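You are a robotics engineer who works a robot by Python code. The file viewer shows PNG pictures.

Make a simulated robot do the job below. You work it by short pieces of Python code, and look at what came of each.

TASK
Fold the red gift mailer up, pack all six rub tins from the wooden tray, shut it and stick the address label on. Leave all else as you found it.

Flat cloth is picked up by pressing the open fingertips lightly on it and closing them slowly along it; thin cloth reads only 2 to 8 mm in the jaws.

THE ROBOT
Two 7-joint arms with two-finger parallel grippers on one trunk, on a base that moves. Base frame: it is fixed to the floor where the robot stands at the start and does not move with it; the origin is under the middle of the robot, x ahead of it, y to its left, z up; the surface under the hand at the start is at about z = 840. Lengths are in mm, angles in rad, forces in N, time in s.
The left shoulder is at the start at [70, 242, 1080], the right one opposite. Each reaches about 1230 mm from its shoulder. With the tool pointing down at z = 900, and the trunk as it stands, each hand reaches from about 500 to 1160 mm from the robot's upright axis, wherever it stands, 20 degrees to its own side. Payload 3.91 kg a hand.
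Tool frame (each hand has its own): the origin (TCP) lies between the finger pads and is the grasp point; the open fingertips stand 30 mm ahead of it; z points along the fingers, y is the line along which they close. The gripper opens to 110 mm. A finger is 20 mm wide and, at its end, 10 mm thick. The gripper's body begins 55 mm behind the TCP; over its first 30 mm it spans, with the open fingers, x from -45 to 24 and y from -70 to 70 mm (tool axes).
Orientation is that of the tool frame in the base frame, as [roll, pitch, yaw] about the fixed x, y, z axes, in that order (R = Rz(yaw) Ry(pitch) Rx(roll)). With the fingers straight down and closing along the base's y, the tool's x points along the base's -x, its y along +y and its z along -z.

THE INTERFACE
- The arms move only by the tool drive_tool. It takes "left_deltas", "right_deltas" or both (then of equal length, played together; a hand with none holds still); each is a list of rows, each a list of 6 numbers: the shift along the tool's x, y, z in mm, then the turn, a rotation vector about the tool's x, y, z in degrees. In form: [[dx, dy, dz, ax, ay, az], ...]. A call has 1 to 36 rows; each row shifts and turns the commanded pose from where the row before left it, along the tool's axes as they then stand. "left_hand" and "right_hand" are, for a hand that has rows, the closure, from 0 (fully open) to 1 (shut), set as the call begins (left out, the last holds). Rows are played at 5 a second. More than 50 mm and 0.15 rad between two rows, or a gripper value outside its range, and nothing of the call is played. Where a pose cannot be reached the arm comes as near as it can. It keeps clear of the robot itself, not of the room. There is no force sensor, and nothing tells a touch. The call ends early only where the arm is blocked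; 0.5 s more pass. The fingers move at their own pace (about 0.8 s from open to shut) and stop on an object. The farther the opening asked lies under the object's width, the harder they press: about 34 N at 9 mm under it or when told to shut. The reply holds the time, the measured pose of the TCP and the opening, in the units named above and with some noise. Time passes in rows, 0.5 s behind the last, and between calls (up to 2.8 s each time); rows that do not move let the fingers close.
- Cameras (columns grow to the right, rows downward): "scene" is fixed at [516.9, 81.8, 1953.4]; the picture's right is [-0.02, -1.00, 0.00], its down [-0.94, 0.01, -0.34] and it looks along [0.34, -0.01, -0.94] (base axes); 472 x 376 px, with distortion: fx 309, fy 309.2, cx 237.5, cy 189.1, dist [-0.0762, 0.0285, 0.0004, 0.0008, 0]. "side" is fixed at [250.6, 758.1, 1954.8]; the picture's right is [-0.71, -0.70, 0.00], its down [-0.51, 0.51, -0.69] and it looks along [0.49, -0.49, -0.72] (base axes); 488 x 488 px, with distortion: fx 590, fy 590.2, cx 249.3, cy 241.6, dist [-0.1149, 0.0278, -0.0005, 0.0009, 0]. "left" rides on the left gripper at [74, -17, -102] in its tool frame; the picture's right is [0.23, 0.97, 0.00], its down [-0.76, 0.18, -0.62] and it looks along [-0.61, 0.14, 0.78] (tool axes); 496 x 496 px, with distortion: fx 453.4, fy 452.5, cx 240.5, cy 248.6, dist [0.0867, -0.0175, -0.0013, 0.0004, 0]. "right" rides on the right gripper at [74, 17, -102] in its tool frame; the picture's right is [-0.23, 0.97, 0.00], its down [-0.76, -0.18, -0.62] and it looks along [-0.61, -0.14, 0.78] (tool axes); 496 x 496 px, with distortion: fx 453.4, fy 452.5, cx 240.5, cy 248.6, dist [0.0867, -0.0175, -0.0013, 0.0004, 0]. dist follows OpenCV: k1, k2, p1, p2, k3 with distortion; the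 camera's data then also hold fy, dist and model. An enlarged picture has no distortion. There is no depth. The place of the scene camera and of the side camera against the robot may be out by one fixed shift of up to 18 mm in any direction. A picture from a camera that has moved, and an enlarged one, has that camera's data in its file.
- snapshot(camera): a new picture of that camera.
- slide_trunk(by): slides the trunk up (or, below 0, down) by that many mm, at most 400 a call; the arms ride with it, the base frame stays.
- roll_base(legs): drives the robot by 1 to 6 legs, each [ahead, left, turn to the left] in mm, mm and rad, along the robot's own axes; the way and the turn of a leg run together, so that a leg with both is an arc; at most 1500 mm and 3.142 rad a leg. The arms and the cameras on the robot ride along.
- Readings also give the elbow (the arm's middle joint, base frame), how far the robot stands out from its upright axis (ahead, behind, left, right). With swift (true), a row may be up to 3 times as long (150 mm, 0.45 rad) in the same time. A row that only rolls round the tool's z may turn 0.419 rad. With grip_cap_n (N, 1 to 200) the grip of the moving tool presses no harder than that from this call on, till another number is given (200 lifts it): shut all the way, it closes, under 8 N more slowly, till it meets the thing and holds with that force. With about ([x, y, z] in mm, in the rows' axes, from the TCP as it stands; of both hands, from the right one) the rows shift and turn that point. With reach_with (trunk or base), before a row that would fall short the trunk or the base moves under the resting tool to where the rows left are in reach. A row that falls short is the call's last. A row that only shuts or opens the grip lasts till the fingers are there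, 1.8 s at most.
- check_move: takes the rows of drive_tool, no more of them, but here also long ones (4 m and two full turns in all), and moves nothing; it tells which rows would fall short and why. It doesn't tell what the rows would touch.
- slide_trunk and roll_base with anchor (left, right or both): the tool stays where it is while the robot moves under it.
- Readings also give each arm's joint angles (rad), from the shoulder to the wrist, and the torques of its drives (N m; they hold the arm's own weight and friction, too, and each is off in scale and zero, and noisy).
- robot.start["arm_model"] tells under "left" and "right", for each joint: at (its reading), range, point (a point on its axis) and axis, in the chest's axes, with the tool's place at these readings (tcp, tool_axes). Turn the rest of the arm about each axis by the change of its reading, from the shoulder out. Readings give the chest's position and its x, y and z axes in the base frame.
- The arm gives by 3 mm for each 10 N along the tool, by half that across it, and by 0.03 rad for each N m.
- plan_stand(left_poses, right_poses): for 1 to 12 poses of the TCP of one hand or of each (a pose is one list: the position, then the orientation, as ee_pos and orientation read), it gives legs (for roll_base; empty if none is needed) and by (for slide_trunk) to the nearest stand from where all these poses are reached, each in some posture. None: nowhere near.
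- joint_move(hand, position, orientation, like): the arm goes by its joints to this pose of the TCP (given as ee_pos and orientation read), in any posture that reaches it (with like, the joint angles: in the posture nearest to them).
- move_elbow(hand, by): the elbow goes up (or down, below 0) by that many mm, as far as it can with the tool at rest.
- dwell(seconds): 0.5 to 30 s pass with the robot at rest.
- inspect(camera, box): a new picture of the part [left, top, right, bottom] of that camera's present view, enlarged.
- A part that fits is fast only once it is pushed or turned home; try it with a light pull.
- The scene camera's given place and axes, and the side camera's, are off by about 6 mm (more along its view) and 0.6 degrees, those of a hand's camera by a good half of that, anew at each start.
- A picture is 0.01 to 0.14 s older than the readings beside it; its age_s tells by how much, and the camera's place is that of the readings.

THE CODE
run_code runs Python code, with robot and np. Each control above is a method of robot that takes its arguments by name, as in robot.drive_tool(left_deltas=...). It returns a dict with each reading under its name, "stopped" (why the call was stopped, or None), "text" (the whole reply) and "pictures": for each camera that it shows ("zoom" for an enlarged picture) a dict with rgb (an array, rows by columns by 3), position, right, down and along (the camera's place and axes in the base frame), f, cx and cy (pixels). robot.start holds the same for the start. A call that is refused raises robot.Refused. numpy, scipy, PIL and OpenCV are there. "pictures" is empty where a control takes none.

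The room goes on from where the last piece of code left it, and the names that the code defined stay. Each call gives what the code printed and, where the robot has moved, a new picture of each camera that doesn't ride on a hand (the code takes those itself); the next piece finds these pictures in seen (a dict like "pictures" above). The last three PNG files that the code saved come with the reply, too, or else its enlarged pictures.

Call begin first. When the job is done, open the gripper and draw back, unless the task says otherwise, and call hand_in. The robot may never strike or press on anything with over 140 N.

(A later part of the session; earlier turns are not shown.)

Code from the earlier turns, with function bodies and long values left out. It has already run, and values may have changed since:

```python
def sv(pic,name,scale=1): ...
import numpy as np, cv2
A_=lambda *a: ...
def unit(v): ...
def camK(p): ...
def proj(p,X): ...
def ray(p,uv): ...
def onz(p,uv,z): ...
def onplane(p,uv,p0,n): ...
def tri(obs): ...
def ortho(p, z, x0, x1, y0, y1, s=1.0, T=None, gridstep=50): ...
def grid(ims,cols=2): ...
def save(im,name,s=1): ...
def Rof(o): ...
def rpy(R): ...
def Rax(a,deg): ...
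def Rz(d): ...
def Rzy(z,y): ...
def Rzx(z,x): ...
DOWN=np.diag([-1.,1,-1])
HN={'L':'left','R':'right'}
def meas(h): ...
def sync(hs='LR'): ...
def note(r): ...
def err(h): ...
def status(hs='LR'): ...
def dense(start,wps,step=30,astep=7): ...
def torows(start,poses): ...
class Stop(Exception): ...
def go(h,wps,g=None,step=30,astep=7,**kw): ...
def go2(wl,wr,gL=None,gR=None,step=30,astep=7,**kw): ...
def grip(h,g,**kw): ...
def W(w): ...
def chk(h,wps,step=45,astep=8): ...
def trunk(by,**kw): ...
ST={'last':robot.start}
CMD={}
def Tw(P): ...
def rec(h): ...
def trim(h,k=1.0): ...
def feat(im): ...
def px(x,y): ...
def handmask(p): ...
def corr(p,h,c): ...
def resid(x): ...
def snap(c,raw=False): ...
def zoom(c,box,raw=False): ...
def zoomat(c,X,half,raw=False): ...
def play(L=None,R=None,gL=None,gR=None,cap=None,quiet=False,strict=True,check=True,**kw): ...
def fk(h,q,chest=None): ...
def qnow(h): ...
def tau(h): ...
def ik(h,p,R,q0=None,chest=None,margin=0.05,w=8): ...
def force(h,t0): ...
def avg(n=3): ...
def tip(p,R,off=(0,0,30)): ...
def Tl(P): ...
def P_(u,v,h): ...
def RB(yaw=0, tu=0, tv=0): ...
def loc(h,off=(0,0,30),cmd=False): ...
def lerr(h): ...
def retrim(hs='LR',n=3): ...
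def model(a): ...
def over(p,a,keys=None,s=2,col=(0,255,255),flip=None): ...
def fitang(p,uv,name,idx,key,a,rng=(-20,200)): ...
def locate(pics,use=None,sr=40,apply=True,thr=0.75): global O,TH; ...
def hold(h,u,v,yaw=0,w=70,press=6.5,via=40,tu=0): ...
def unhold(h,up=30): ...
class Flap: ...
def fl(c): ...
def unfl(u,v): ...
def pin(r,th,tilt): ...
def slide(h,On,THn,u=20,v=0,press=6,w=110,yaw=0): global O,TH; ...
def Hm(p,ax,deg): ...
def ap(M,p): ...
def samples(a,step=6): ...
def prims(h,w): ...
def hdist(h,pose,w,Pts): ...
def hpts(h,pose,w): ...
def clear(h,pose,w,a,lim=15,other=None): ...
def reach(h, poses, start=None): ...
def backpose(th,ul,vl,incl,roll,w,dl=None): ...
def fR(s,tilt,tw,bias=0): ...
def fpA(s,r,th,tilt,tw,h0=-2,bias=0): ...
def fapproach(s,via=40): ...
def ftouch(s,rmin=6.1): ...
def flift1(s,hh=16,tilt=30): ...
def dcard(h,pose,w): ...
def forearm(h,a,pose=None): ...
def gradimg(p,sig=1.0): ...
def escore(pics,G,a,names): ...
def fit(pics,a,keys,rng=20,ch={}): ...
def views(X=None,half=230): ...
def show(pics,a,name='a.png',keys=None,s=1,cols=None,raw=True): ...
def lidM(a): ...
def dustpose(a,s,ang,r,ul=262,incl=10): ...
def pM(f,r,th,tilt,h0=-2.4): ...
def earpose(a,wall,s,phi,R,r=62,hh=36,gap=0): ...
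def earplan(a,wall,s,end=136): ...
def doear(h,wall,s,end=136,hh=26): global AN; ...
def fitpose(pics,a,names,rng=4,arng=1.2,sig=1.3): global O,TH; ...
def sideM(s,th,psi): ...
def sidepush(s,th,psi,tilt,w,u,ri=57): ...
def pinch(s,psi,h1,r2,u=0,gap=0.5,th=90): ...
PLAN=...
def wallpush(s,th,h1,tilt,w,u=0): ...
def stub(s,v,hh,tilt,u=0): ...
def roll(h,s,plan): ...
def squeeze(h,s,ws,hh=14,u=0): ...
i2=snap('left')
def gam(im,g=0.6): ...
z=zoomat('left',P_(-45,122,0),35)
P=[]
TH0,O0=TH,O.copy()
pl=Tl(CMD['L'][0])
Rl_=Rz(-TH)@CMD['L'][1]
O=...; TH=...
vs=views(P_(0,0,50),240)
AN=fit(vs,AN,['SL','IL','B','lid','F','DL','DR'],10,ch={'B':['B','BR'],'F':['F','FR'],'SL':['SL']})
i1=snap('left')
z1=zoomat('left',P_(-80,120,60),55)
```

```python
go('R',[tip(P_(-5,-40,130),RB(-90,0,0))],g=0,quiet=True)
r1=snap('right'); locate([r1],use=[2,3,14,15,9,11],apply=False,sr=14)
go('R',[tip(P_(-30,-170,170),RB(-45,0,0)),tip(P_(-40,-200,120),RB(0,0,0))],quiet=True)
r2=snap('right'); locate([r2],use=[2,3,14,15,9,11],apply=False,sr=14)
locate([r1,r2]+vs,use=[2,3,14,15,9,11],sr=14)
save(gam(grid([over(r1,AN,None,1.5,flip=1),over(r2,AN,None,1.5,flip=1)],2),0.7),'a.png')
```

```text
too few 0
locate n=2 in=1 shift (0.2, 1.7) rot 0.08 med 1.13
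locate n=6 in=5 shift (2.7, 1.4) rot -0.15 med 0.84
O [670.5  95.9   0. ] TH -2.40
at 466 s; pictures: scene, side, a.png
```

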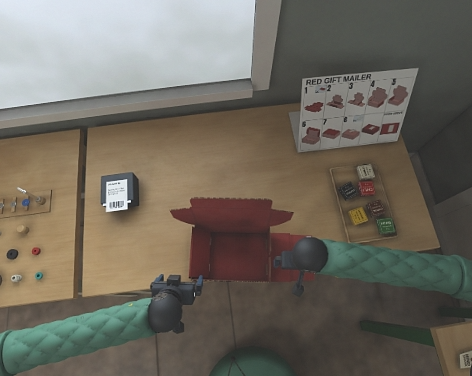

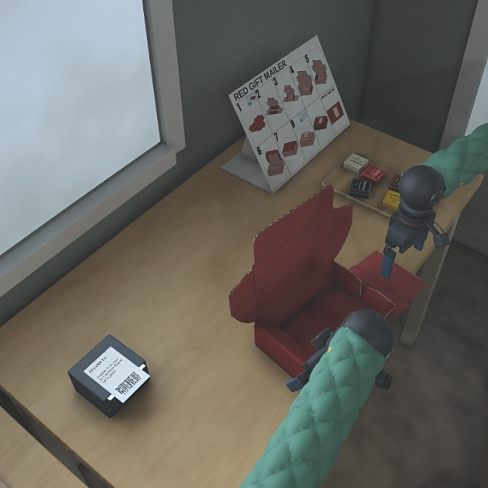

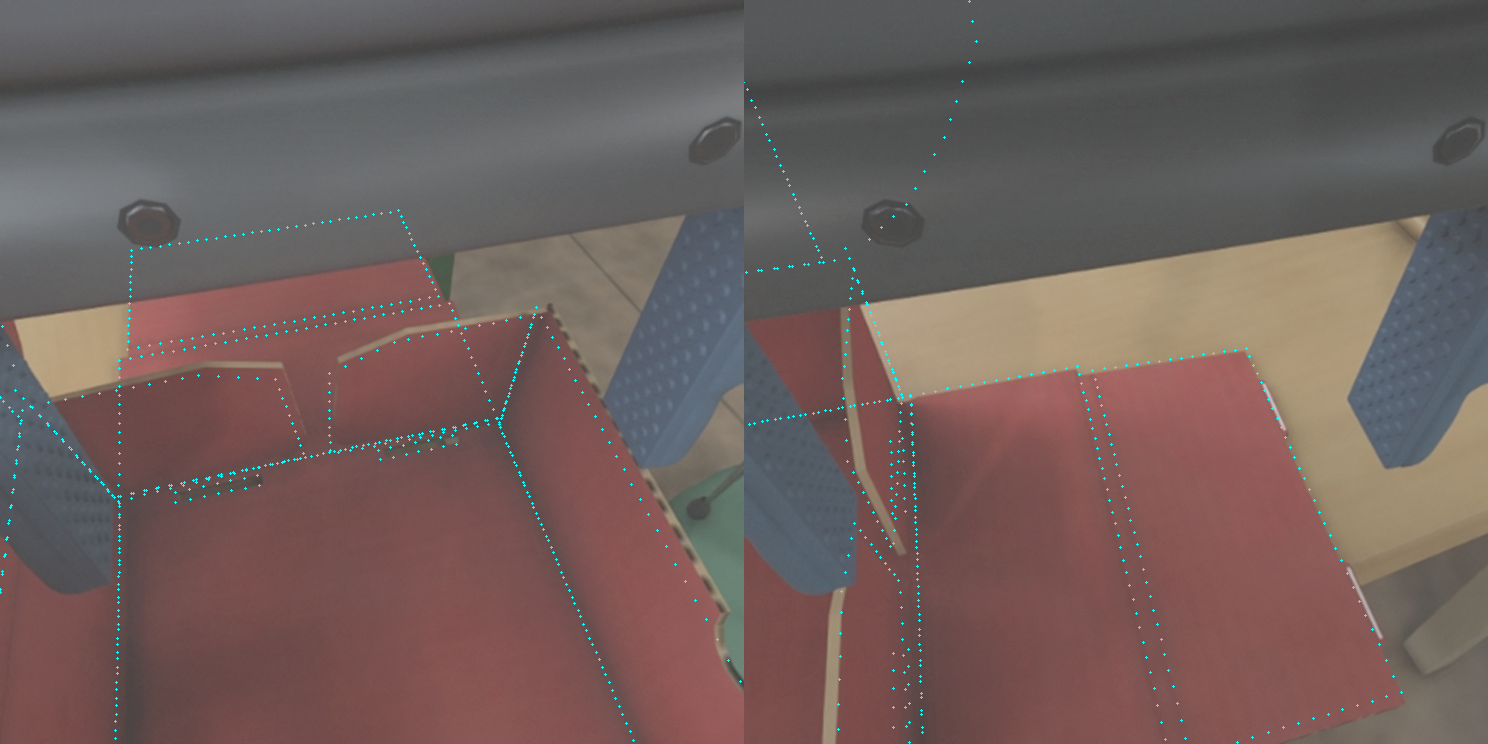

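```python
AN.update(F=84,B=84,DR=0,DL=1)
go('R',[tip(P_(-5,-55,150),RB())],g=W(70),quiet=True); retrim('R',2)
hold('R',5,-55,w=70,press=7,via=100)
def leanpose(s,v,hh,tilt,lean,u): return tip(P_(u,s*v,hh),Rz(TH)@Rax([1,0,0],-s*tilt)@Rax([0,1,0],-lean)@DOWN)
LN,UU=27,10
print(clear('L',leanpose(1,128.5,15,0,LN,UU),9,dict(AN,SL=90,IL=180),other=('R',meas('R'),70)))
go('L',[leanpose(1,108,110,5,LN,UU)],g=W(66),quiet=True); retrim('L',2)
go('L',[leanpose(1,108,30,5,LN,UU)],step=12,quiet=True)
def close_to(h,s,ws,hh,lean,u,vo=134):
    for w in ws:
        go(h,[leanpose(s,vo-max(w,9.5)/2,hh,np.interp(w,[12,50],[0,5]),lean,u)],g=W(w),quiet=True); note(robot.dwell(seconds=0.5)); print('w %.0f/%.1f'%(w,ST['last'][HN[h]+'_width']),lerr(h),end='; ')
    print()
close_to('L',1,[58,52,46,40],28,LN,UU,135); close_to('L',1,[34,28,22,17,12,8],25,LN,UU,133.5)
i1=snap('left'); v2=zoomat('scene',P_(0,120,30),100)
save(gam(grid([i1['rgb'][::-1,::-1],v2['rgb']],2),0.7),'a.png')
```

```text
trim {'R': array([-1. ,  1.4, -0.4])}
hold R [  6.  -56.3   0.4] [ 1.  -1.3  7.4]
f+/floor 12, f-/floor 12, cam/F 10, f+/FL 2, f-/FL 6, body/FL 6, cam/FL 13, f+/BL 6, f-/BL 3, f+/SL 1, f-/SL 7, body/SL 4, cam/SL 13, f+/IL 8, f-/IL 1, body/IL 4, cam/IL 14, f+/table 13, f-/table 13
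trim {'L': array([-0.6, -1. , -0.1])}
w 58/58.1 [0.  0.6 0.7]; w 52/52.3 [-0.8 -0.8  0.1]; w 46/46.1 [ 1.1 -0.   0.3]; w 40/40.3 [-0.1 -0.9  0.5]; 
w 34/36.9 [ 1.2 -0.7  0.7]; w 28/28.2 [ 1.2 -0.1  1.1]; w 22/22.2 [-0.1 -0.1  0.5]; w 17/17.3 [ 0.7 -1.3  0.4]; w 12/12.5 [-1.3 -0.3 -0.3]; w 8/9.7 [-0.3 -0.3 -1. ];
at 489 s; pictures: scene, side, a.png
```

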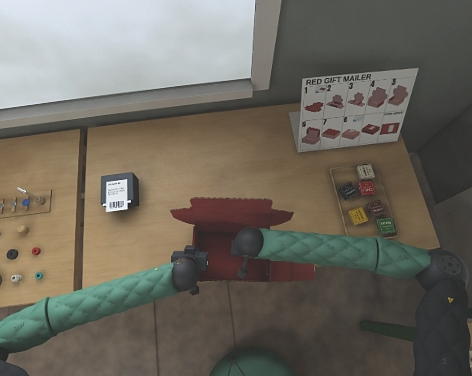

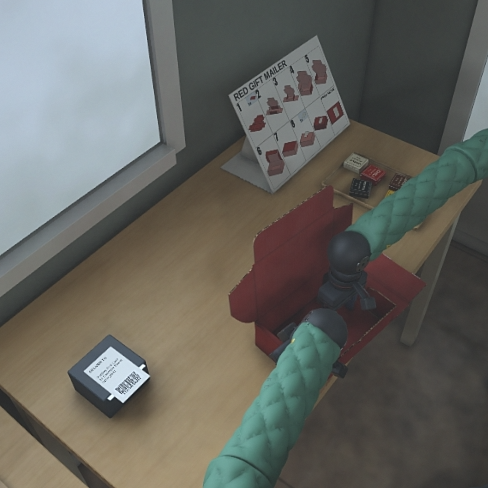

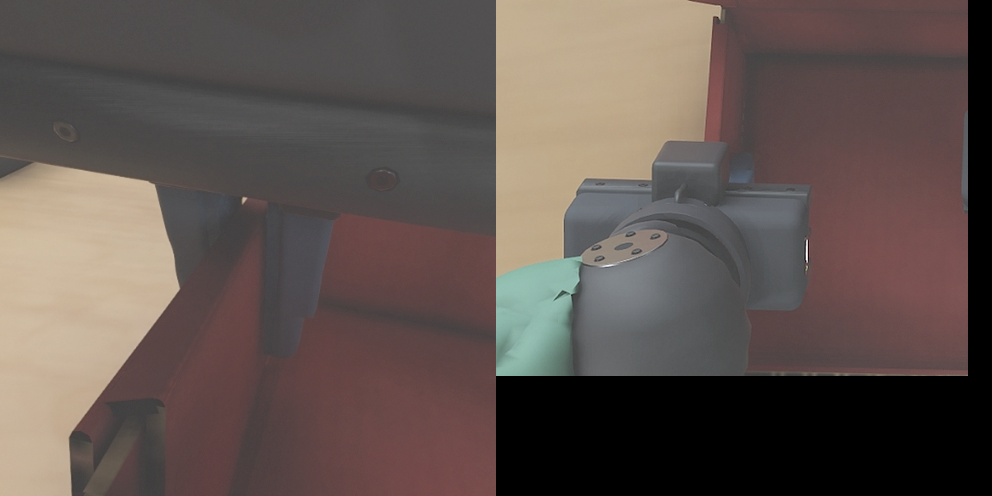

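```python
a=avg(2); t0=a['L'][3:]
ims=[zoomat('left',P_(-75,128,72),16)['rgb'][::-1,::-1],zoomat('left',P_(-20,123,0),30)['rgb'][::-1,::-1]]
for hh in [22,19,16,14,12,10,8]:
    go('L',[leanpose(1,128.7,hh,0,LN,UU)],quiet=True); e=lerr('L'); F=force('L',t0); print(hh,loc('L'),e,F,ST['last']['left_width'])
    if e[2]>5.0: break
ims+=[zoomat('left',P_(-75,128,72),16)['rgb'][::-1,::-1],zoomat('left',P_(-20,123,0),30)['rgb'][::-1,::-1],fl('left')]
save(gam(grid(ims,3),0.6),'a.png')
```

```text
22 [  9.4 129.   22.8] [-0.8  0.3  0.7] [0.9 1.1 1. ] 9.8
19 [  9.7 127.9  20.2] [-0.4 -0.9  1.2] [1.2 1.2 1.3] 9.8
16 [  9.2 128.2  17.4] [-0.9 -0.5  1.4] [-0.1 -2.3  2.9] 9.8
14 [ 10.2 127.8  15.2] [ 0.  -1.   1.2] [-0.9  0.7  3.4] 9.8
12 [  9.6 128.7  14.5] [-0.5  0.   2.5] [ 1.5 -1.3  3.9] 9.8
10 [  9.8 127.9  13.4] [-0.2 -0.8  3.4] [-0.2  0.5  6.1] 9.7
8 [  9.6 128.   14. ] [-0.4 -0.8  6. ] [-0.   1.6 10. ] 9.8
at 494 s; pictures: scene, side, a.png
```

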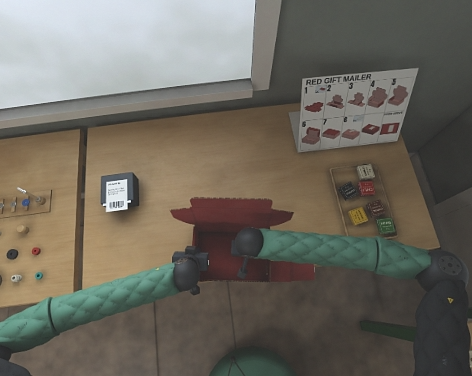

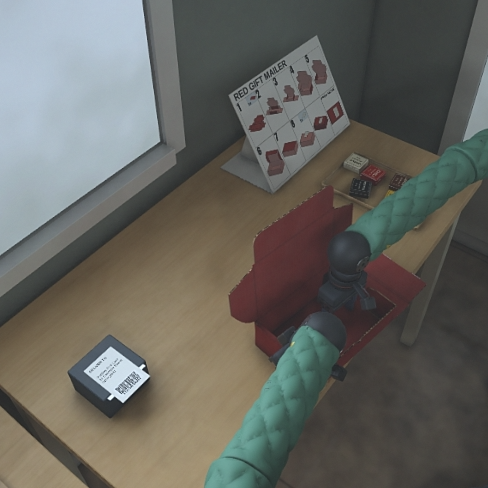

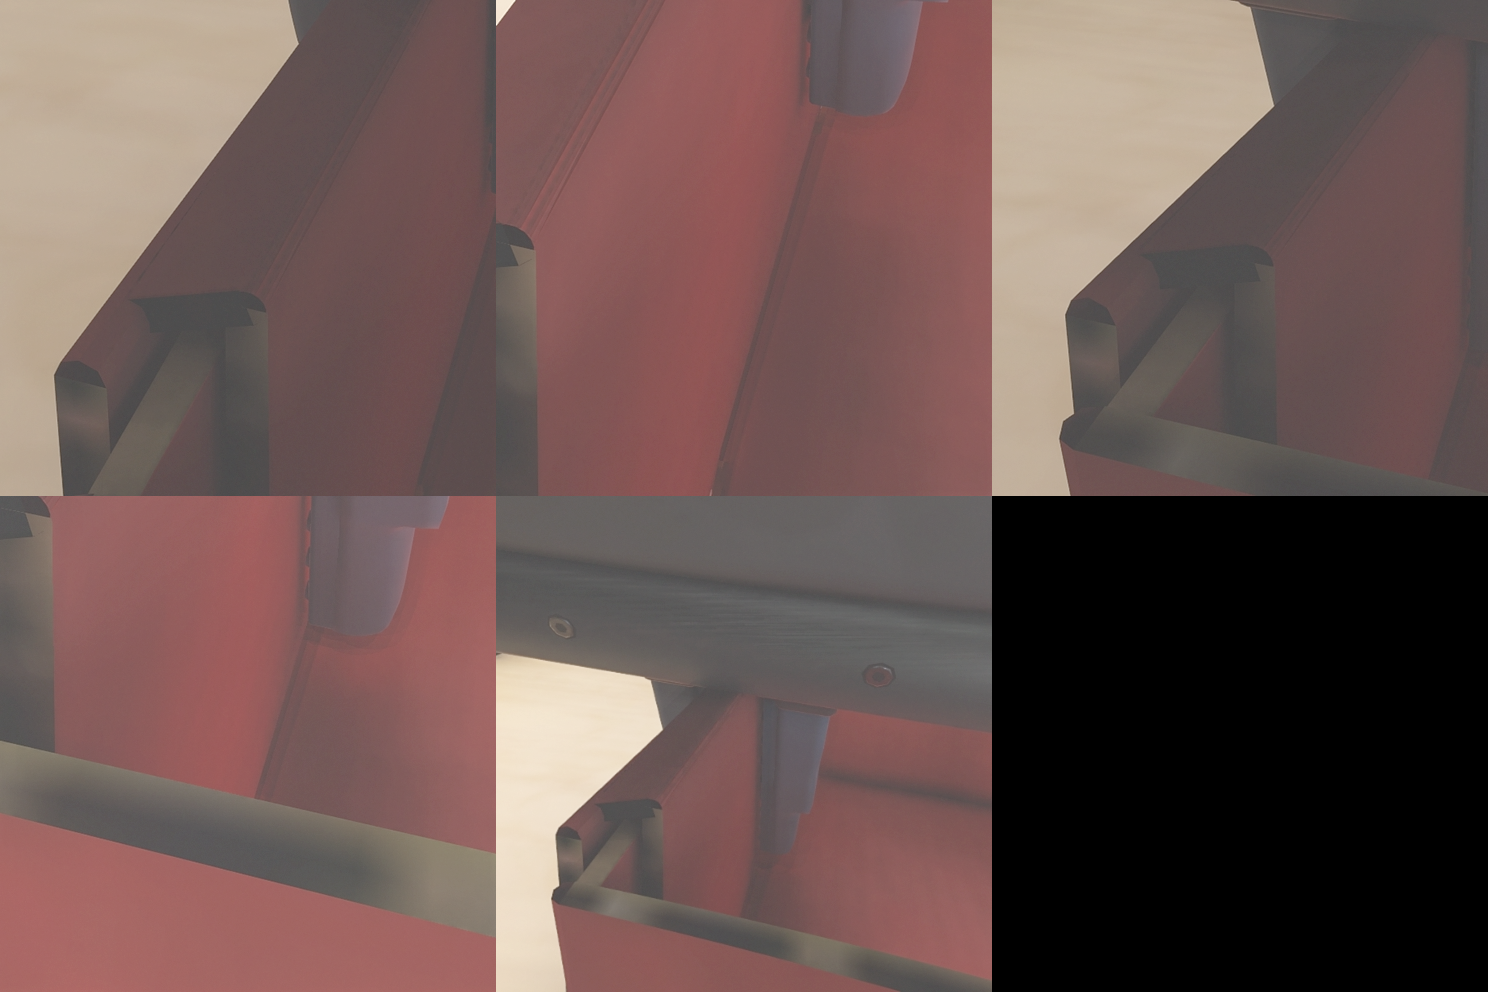

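```python
go('L',[leanpose(1,128.7,5,0,LN,UU)],quiet=True); print(loc('L'),lerr('L'),force('L',t0))
grip('L',W(0),quiet=True); note(robot.dwell(seconds=0.5)); print(ST['last']['left_width'],loc('L'))
zz=lambda:zoomat('left',P_(-40,123,25),42)['rgb'][::-1,::-1]
ims=[zz()]
grip('L',W(14),quiet=True); grip('L',W(24),quiet=True); print(loc('L')); ims.append(zz())
go('L',[leanpose(1,128.7,24,0,LN,UU)],quiet=True,step=4); ims.append(zz())
note(robot.dwell(seconds=8)); ims.append(zz())
grip('L',W(50),quiet=True); go('L',[leanpose(1,115,45,0,LN,UU)],quiet=True,step=8); ims.append(zz()); ims.append(fl('left'))
save(gam(grid(ims,3),0.6),'a.png')
```

```text
[  9.9 128.6  11.2] [ 0.1 -0.2  6.3] [ 0.3  1.6 13.8]
8.8 [  9.6 128.8  10.8]
[  9.4 128.    9.6]
at 508 s; pictures: scene, side, a.png
```

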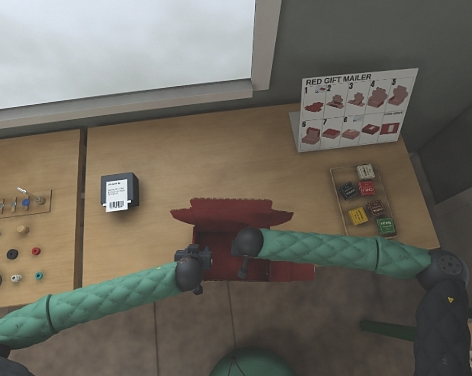

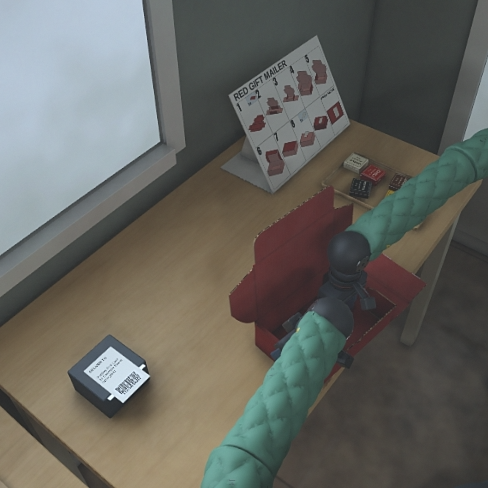

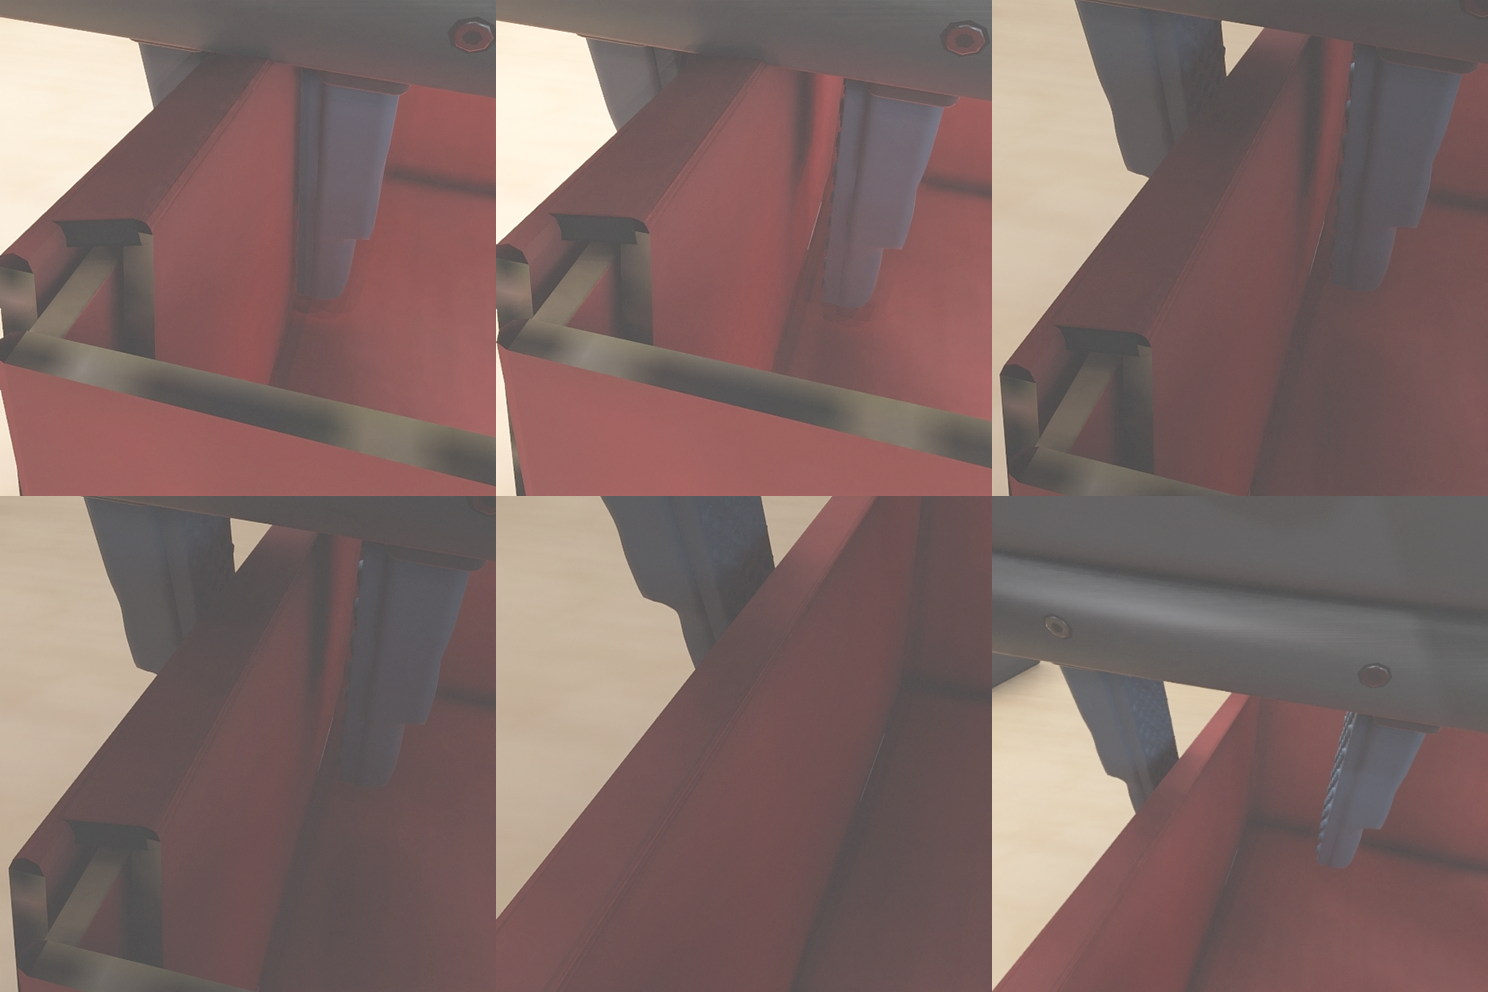

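```python
AN.update(SL=90,IL=180)
unhold('R',110)
go2([leanpose(1,115,110,0,15,UU),tip(P_(-30,330,170),RB())],[tip(P_(-30,-300,170),RB()),tip(P_(-40,-400,150),RB())],quiet=True)
vs=views(P_(0,0,50),240)
locate(vs,use=[2,3,14,15,9,11],sr=14)
AN=fit(vs,AN,['B','lid','BR','F','FR','B','lid'],6,ch={'B':['B','BR'],'F':['F','FR']})
show(vs,AN,s=1.5)
plan=[(-7,0,45,-68),(0,0,45,-68),(8,6,45,-68),(16,12,45,-64),(30,18,45,-55),(45,21,42,-45),(60,24,40,-35),(75,28,40,-25),(90,32,40,-20),(91,46,40,-20),(91,62,40,-20)]
PP=[sidepush(-1,t,p,ti,45,u) for t,p,ti,u in plan]
Lh=tip(P_(5,50,0),RB())
for q,p in zip(plan,PP): print(q,clear('R',p,45,dict(AN,SR=max(0,q[0]),IR=q[1]),other=('L',Lh,70)))
print(reach('R',PP))
```

```text
locate n=4 in=4 shift (0.9, -0.3) rot -0.19 med 0.59
O [671.3  95.6   0. ] TH -2.59
{'B': 87.0, 'lid': -2.0, 'DR': 0, 'FL': 88.0, 'DL': 1, 'T': 3.0, 'BL': 91.0, 'BR': 86.0, 'F': 85.0, 'FR': 88.0, 'SL': 90, 'IL': 180}
(-7, 0, 45, -68) f+/IR 13, f-/IR -1, f+/table 15, f-/table -26
(0, 0, 45, -68) f-/IR -5, f-/table -8
(8, 6, 45, -68) f-/IR -6
(16, 12, 45, -64) f-/IR -4
(30, 18, 45, -55) f-/IR 1
(45, 21, 42, -45) f-/IR 1
(60, 24, 40, -35) f-/IR 1
(75, 28, 40, -25) f-/IR 1
(90, 32, 40, -20) f-/IR 1
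(91, 46, 40, -20) f-/IR 1, f+/OTHER 36
(91, 62, 40, -20) f-/IR -1, f+/OTHER 25
every row is in reach
at 513 s; pictures: scene, side, a.png
```

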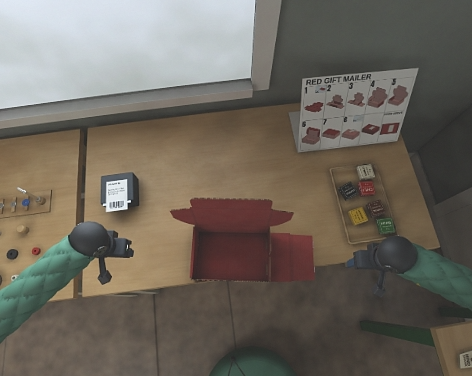

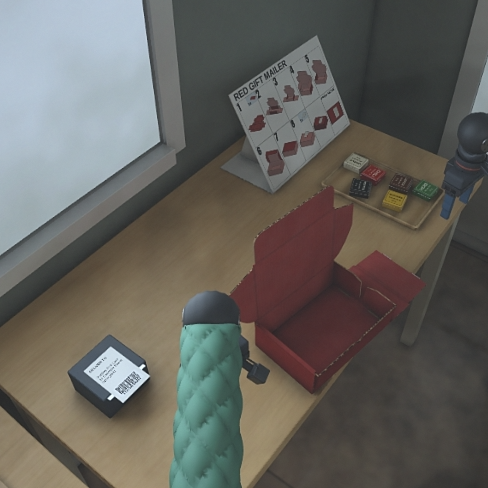

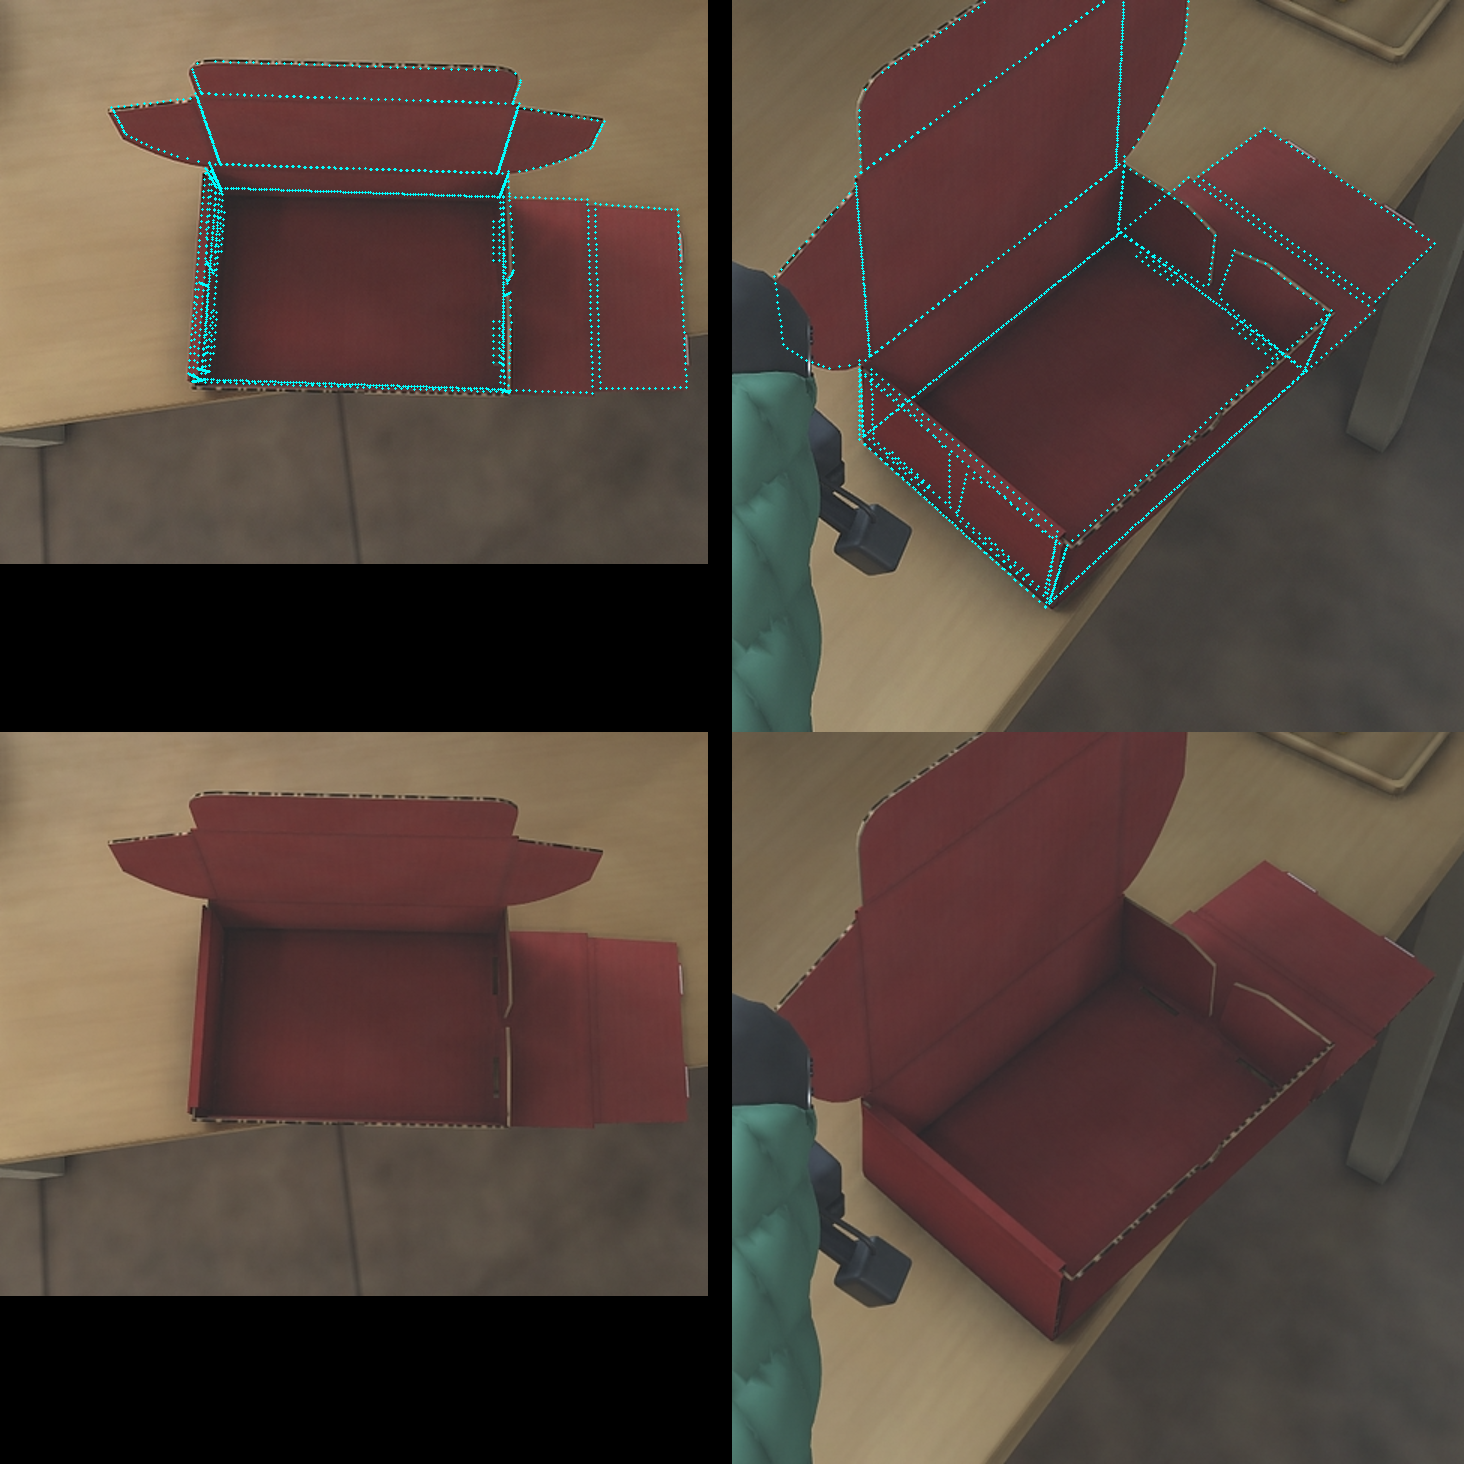

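```python
O=A_(670,96,0); TH=-2.4; AN.update(B=85,lid=0,F=84)
go('L',[tip(P_(-5,55,150),RB())],g=W(70),quiet=True); retrim('L',2)
hold('L',5,55,w=70,press=7.5,via=100)
PP=[sidepush(-1,t,p,ti,45,u) for t,p,ti,u in plan]
pa=tip(P_(-68,-305,-15),RB(0,0,45),(0,-22.5,30))
go('R',[(pa[0]+A_(0,0,60),pa[1])],g=W(45),quiet=True); retrim('R',2)
go('R',[pa,PP[0]],step=10,quiet=True); i0=snap('right')
go('R',PP[1:6],step=10); i1=snap('right')
save(grid([over(i0,AN,None,1,flip=1),over(i1,dict(AN,SR=45,IR=21),None,1,flip=1),over(zoomat('scene',P_(0,-150,60),150),dict(AN,SR=45,IR=21),None,1)],3),'a.png')
```

```text
trim {'L': array([-0.4,  0.2, -0.2])}
hold L [ 5.7 54.8 -0.8] [ 0.5 -0.2  6.7]
trim {'R': array([-0.3, -2.5,  0.2])}
R t=530 p [ 617.7 -116.6  991.6] err [1.8 2.7 1.4] [-0.5  0.2 -0.2] w 45.0 q [1.33, 1.02, -1.58, 2.17, -1.47, 0.8, -2.08] elb [ 371. -684. 1200.]
at 530 s; pictures: scene, side, a.png
```

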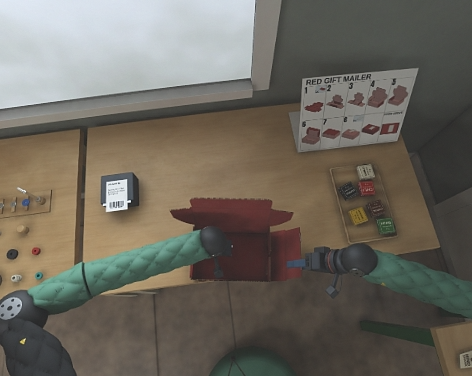

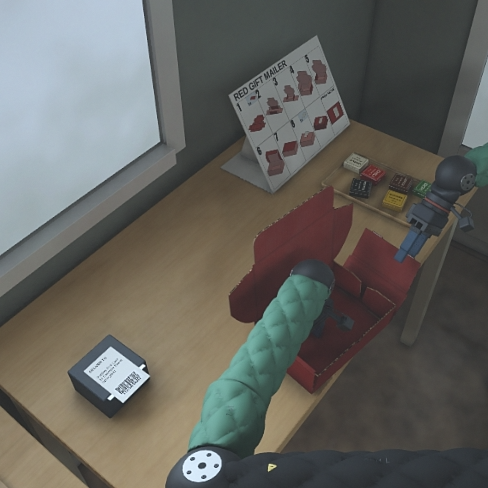

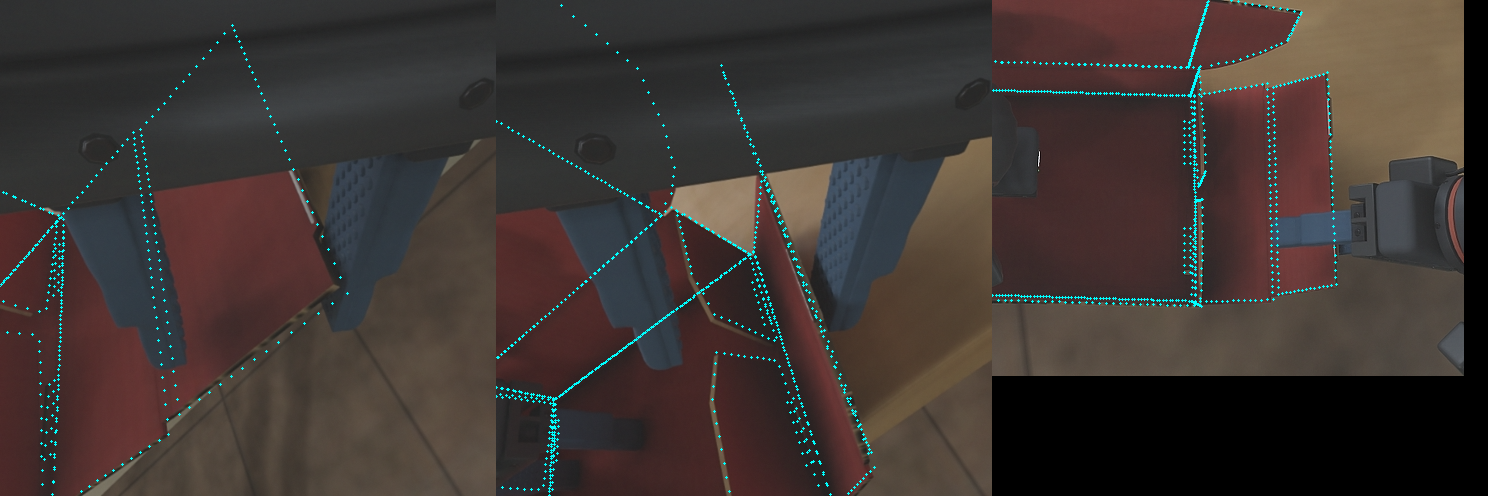

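```python
go('R',PP[6:9],step=10,quiet=True); i1=snap('right')
go('R',PP[9:],step=8); i2=snap('right'); v2=zoomat('scene',P_(0,-120,80),150)
go('R',[PP[9],PP[8],PP[7],PP[6]],step=14,quiet=True)
p,R=sidepush(-1,52,18,45,45,-25); go('R',[(p+A_(0,0,6),R),(p+A_(0,0,16)-R[:,2]*12,None),(p-R[:,2]*70+A_(0,0,14),None)],quiet=True,step=12)
i3=snap('right'); v3=zoomat('scene',P_(0,-120,80),150)
AN=fit([i3,v3],dict(AN,SR=55,IR=25),['SR','IR','SR','IR'],12,ch={'SR':['SR']})
save(grid([over(i1,dict(AN,SR=90,IR=32),None,1,flip=1),over(i2,dict(AN,SR=90,IR=62),None,1,flip=1),over(i3,AN,None,1,flip=1),over(v2,dict(AN,SR=90,IR=62),None,1),over(v3,AN,None,1)],3),'a.png')
```

```text
R t=535 p [647.8  20.8 988.6] err [1.1 2.5 0.1] [-0.4  0.2 -0.1] w 45.1 q [1.38, 0.73, -1.61, 2.07, -1.63, 0.81, -1.81] elb [ 490. -579. 1187.]
{'B': 85, 'lid': 0, 'DR': 0, 'FL': 88.0, 'DL': 1, 'T': 3.0, 'BL': 91.0, 'BR': 86.0, 'F': 84, 'FR': 88.0, 'SL': 90, 'IL': 180, 'SR': 61.0, 'IR': 29.0}
at 540 s; pictures: scene, side, a.png
```

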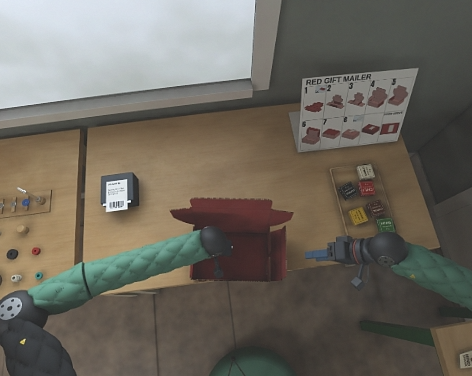

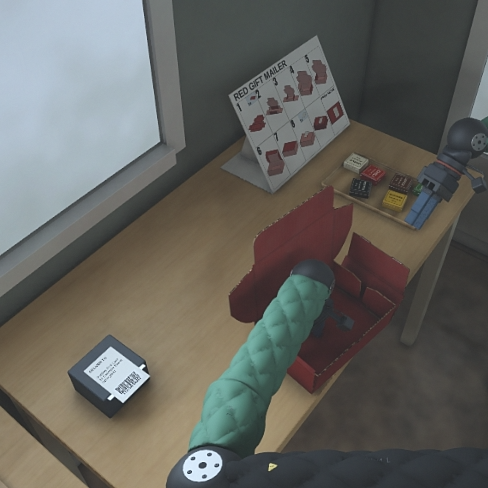

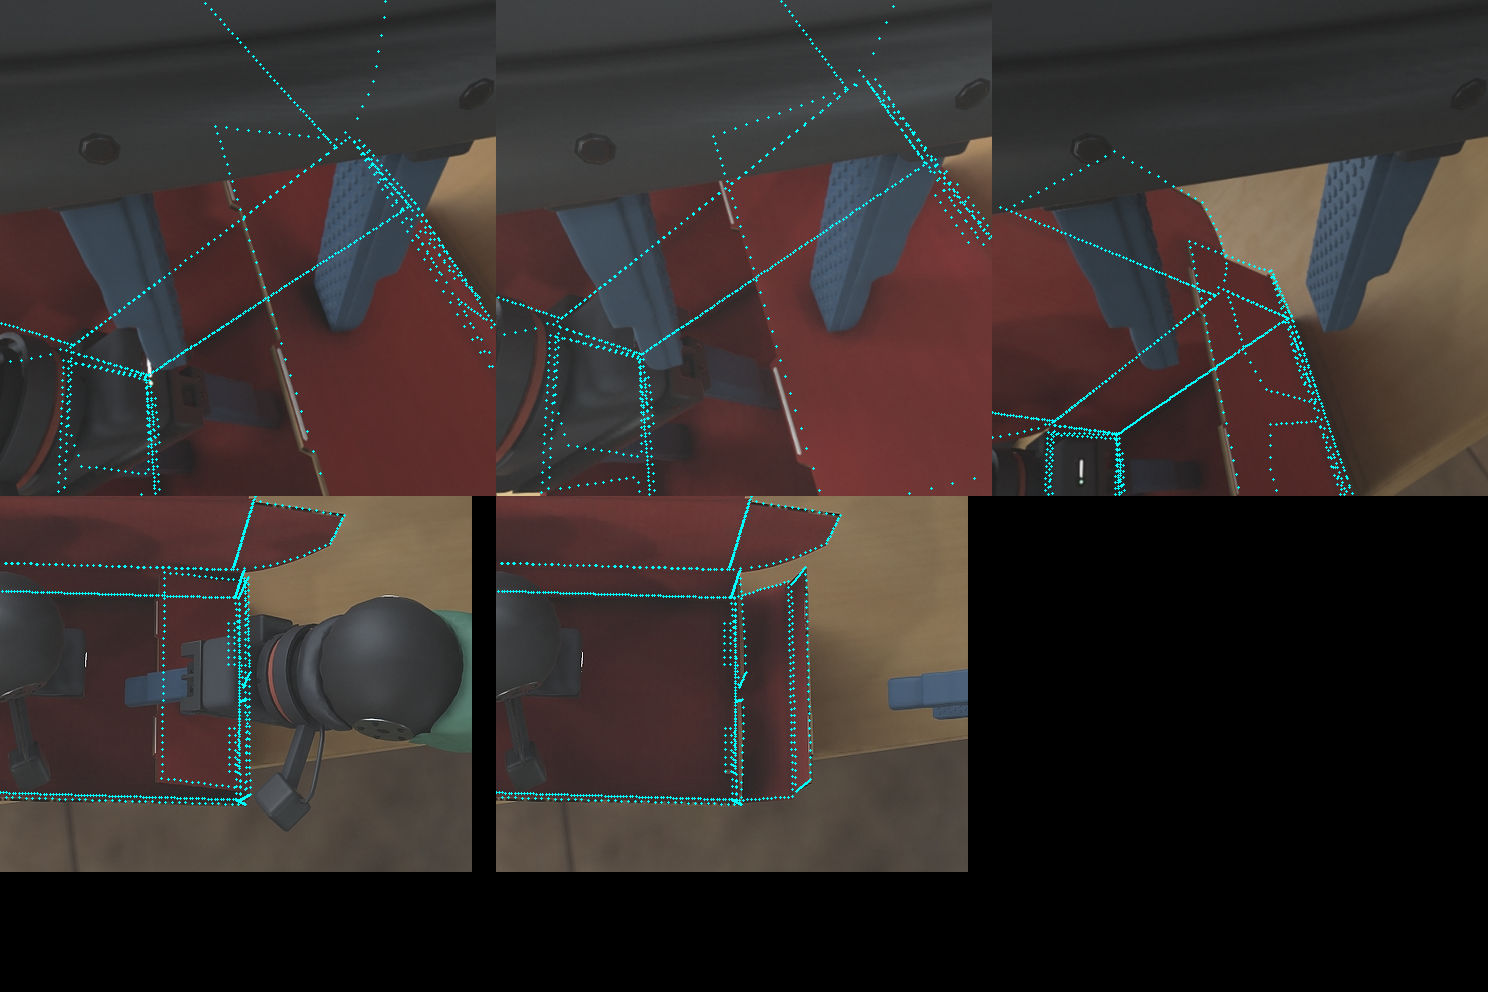

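```python
go('R',[stub(-1,240,110,60),stub(-1,200,72,72)],g=1,quiet=True); retrim('R',3)
go('R',[stub(-1,175,74,72),stub(-1,160,78,72),stub(-1,144,82,72)],step=8,quiet=True)
p,w,t=pinch(-1,*PLAN[0]); grip('R',W(w),quiet=True)
p,w,t=pinch(-1,*PLAN[0],0,1.5); go('R',[p],step=7,quiet=True); i1=snap('right')
roll('R',-1,[q+(0,1.5) for q in PLAN[1:5]]); i2=snap('right'); v2=zoomat('scene',P_(0,-110,80),130)
a=dict(AN,SR=90,IR=94)
save(grid([over(i1,dict(AN,SR=90,IR=40),None,1,flip=1),over(i2,a,None,1,flip=1),over(v2,a,None,1)],3),'a.png')
```

```text
trim {'R': array([0.4, 0.7, 0.8])}
55 w 97/96.6 [-0.3  1.8 -1.1]; 70 w 91/90.8 [-1.5  0.5 -0.7]; 82 w 85/84.9 [0.3 1.7 0.2]; 94 w 78/77.9 [-0.6  2.9  0.2];
at 552 s; pictures: scene, side, a.png
```

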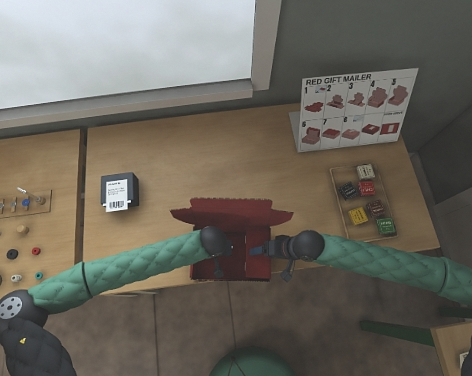

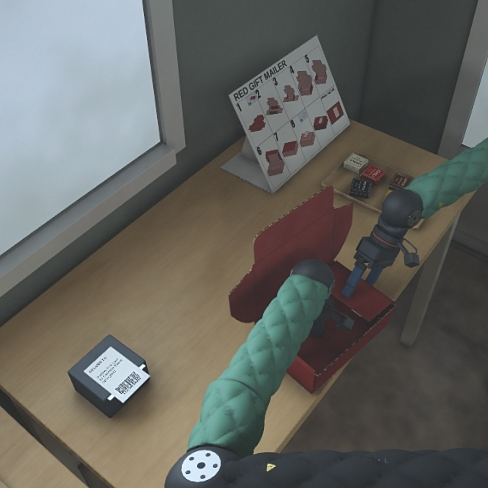

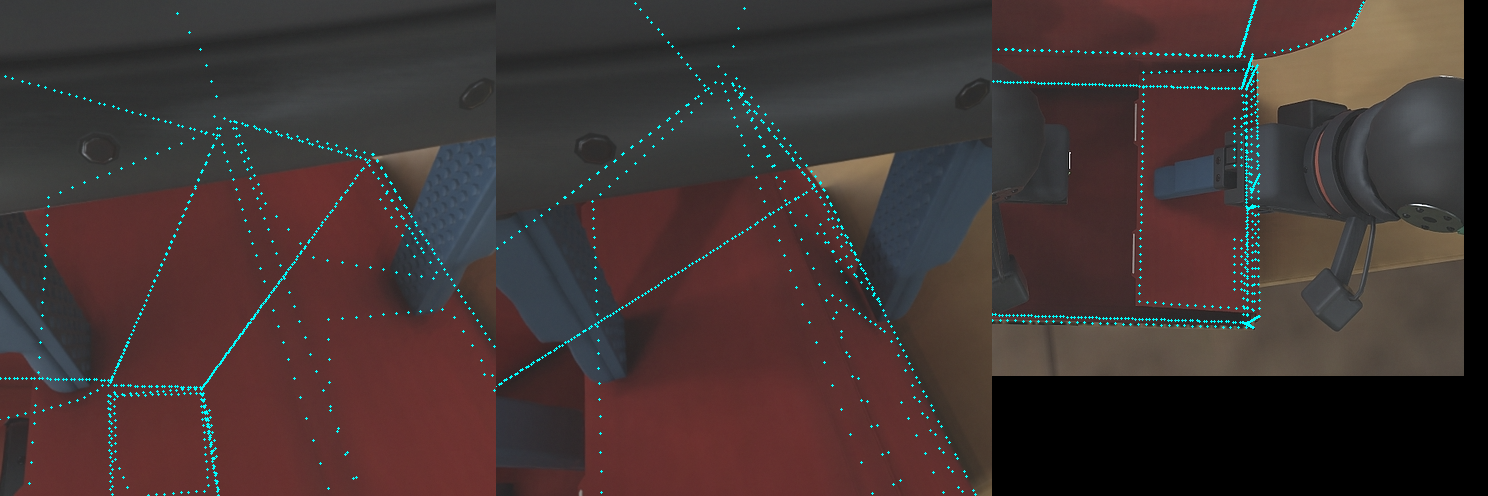

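```python
CMD['R']=(CMD['R'][0]+A_(0,1.5,0),CMD['R'][1])
roll('R',-1,[q+(0,1.5) for q in PLAN[5:12]])
go('R',[leanpose(-1,134.5-41/2,26,5,LN,UU)],astep=5,quiet=True)
close_to('R',-1,[34,28,22,17,12,8],25,LN,UU,133.5)
zzR=lambda:zoomat('right',P_(-40,-123,25),42)['rgb'][::-1,::-1]
save(gam(grid([fl('right'),zzR(),zoomat('scene',P_(0,0,30),150)['rgb']],3),0.7),'a.png')
```

```text
104 w 73/73.1 [-0.6 -0.7 -0.1]; 113 w 67/67.4 [-0.5 -0.9 -0.3]; 121 w 62/62.7 [-0.   0.1 -0.7]; 128 w 57/57.0 [-1.4  1.2 -0.2]; 135 w 52/52.2 [ 0.1  2.3 -0.4]; 142 w 47/46.6 [-0.1 -0.  -0.3]; 149 w 41/40.9 [0.5 1.  0. ]; 
w 34/33.7 [-1.1  0.3 -0.3]; w 28/28.3 [ 0.1  0.7 -0.2]; w 22/25.0 [-0.8  3.2 -0.7]; w 17/20.8 [-1.9  2.2  0.6]; w 12/16.9 [-1.6  2.6 -0. ]; w 8/9.0 [-0.9  1.   1.6];
at 568 s; pictures: scene, side, a.png
```

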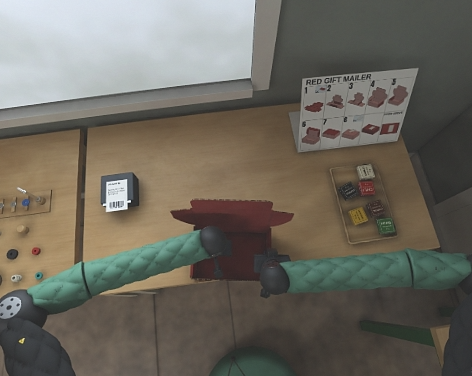

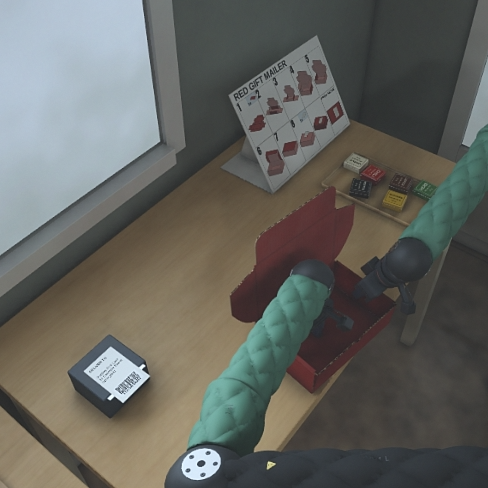

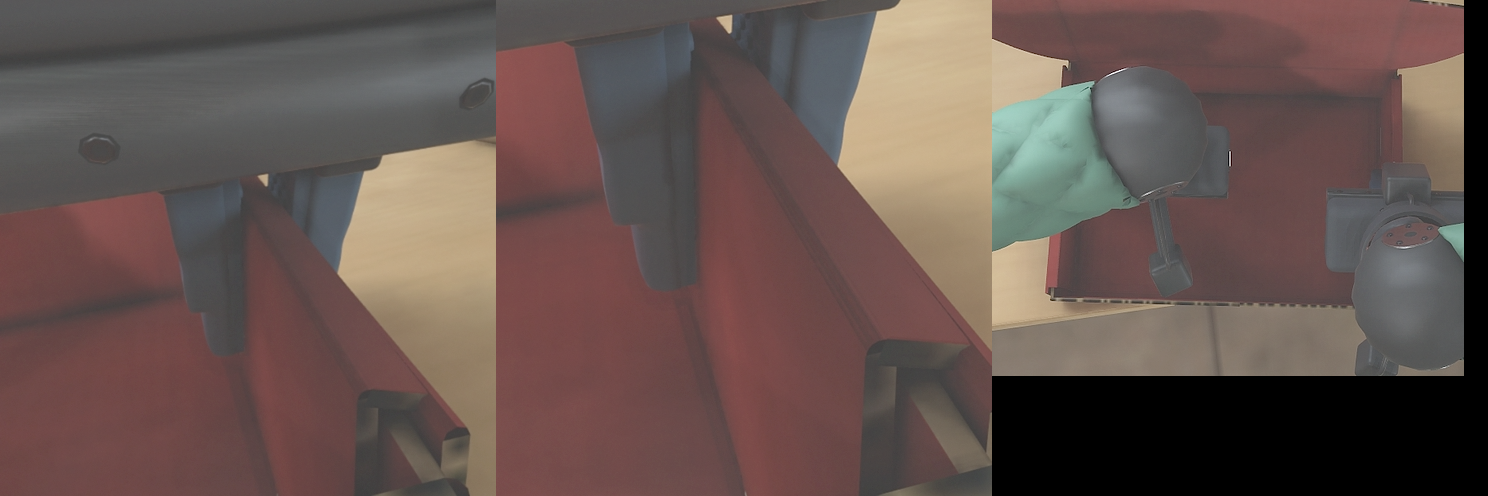

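```python
a=avg(2); t0=a['R'][3:]
for hh in [20,16,13,10,7,4.5]:
    go('R',[leanpose(-1,128.7,hh,0,LN,UU)],quiet=True); e=lerr('R'); F=force('R',t0); print(hh,loc('R'),e,F,ST['last']['right_width'])
grip('R',W(0),quiet=True); note(robot.dwell(seconds=0.5)); print(ST['last']['right_width'],loc('R'))
ims=[zzR()]
grip('R',W(14),quiet=True); grip('R',W(24),quiet=True); print(loc('R')); ims.append(zzR())
go('R',[leanpose(-1,128.7,24,0,LN,UU)],quiet=True,step=4); ims.append(zzR())
note(robot.dwell(seconds=8)); ims.append(zzR())
grip('R',W(50),quiet=True); go('R',[leanpose(-1,115,45,0,LN,UU)],quiet=True,step=8); ims.append(zzR()); ims.append(fl('right'))
save(gam(grid(ims,3),0.6),'a.png')
```

```text
20 [  10.1 -128.8   24.8] [0.  0.  4.8] [3.8 0.2 8. ] 9.5
16 [   8.7 -127.3   23.6] [-1.4  1.5  7.6] [ 3.4 -2.3 14.4] 9.3
13 [   8.8 -127.2   20.4] [-1.3  1.6  7.4] [-1.1 -4.  16.7] 9.2
10 [   9.  -127.8   17.5] [-1.   1.1  7.5] [ 1.  -2.6 14.4] 9.4
7 [   8.6 -127.8   16. ] [-1.4  1.   9. ] [-2.  -4.9 17.1] 9.5
4.5 [   9.1 -127.6   13.3] [-0.9  1.2  8.8] [ 2.1 -4.8 18.1] 9.3
8.9 [   8.9 -127.6   12.9]
[   7.2 -128.2    9.7]
at 587 s; pictures: scene, side, a.png
```

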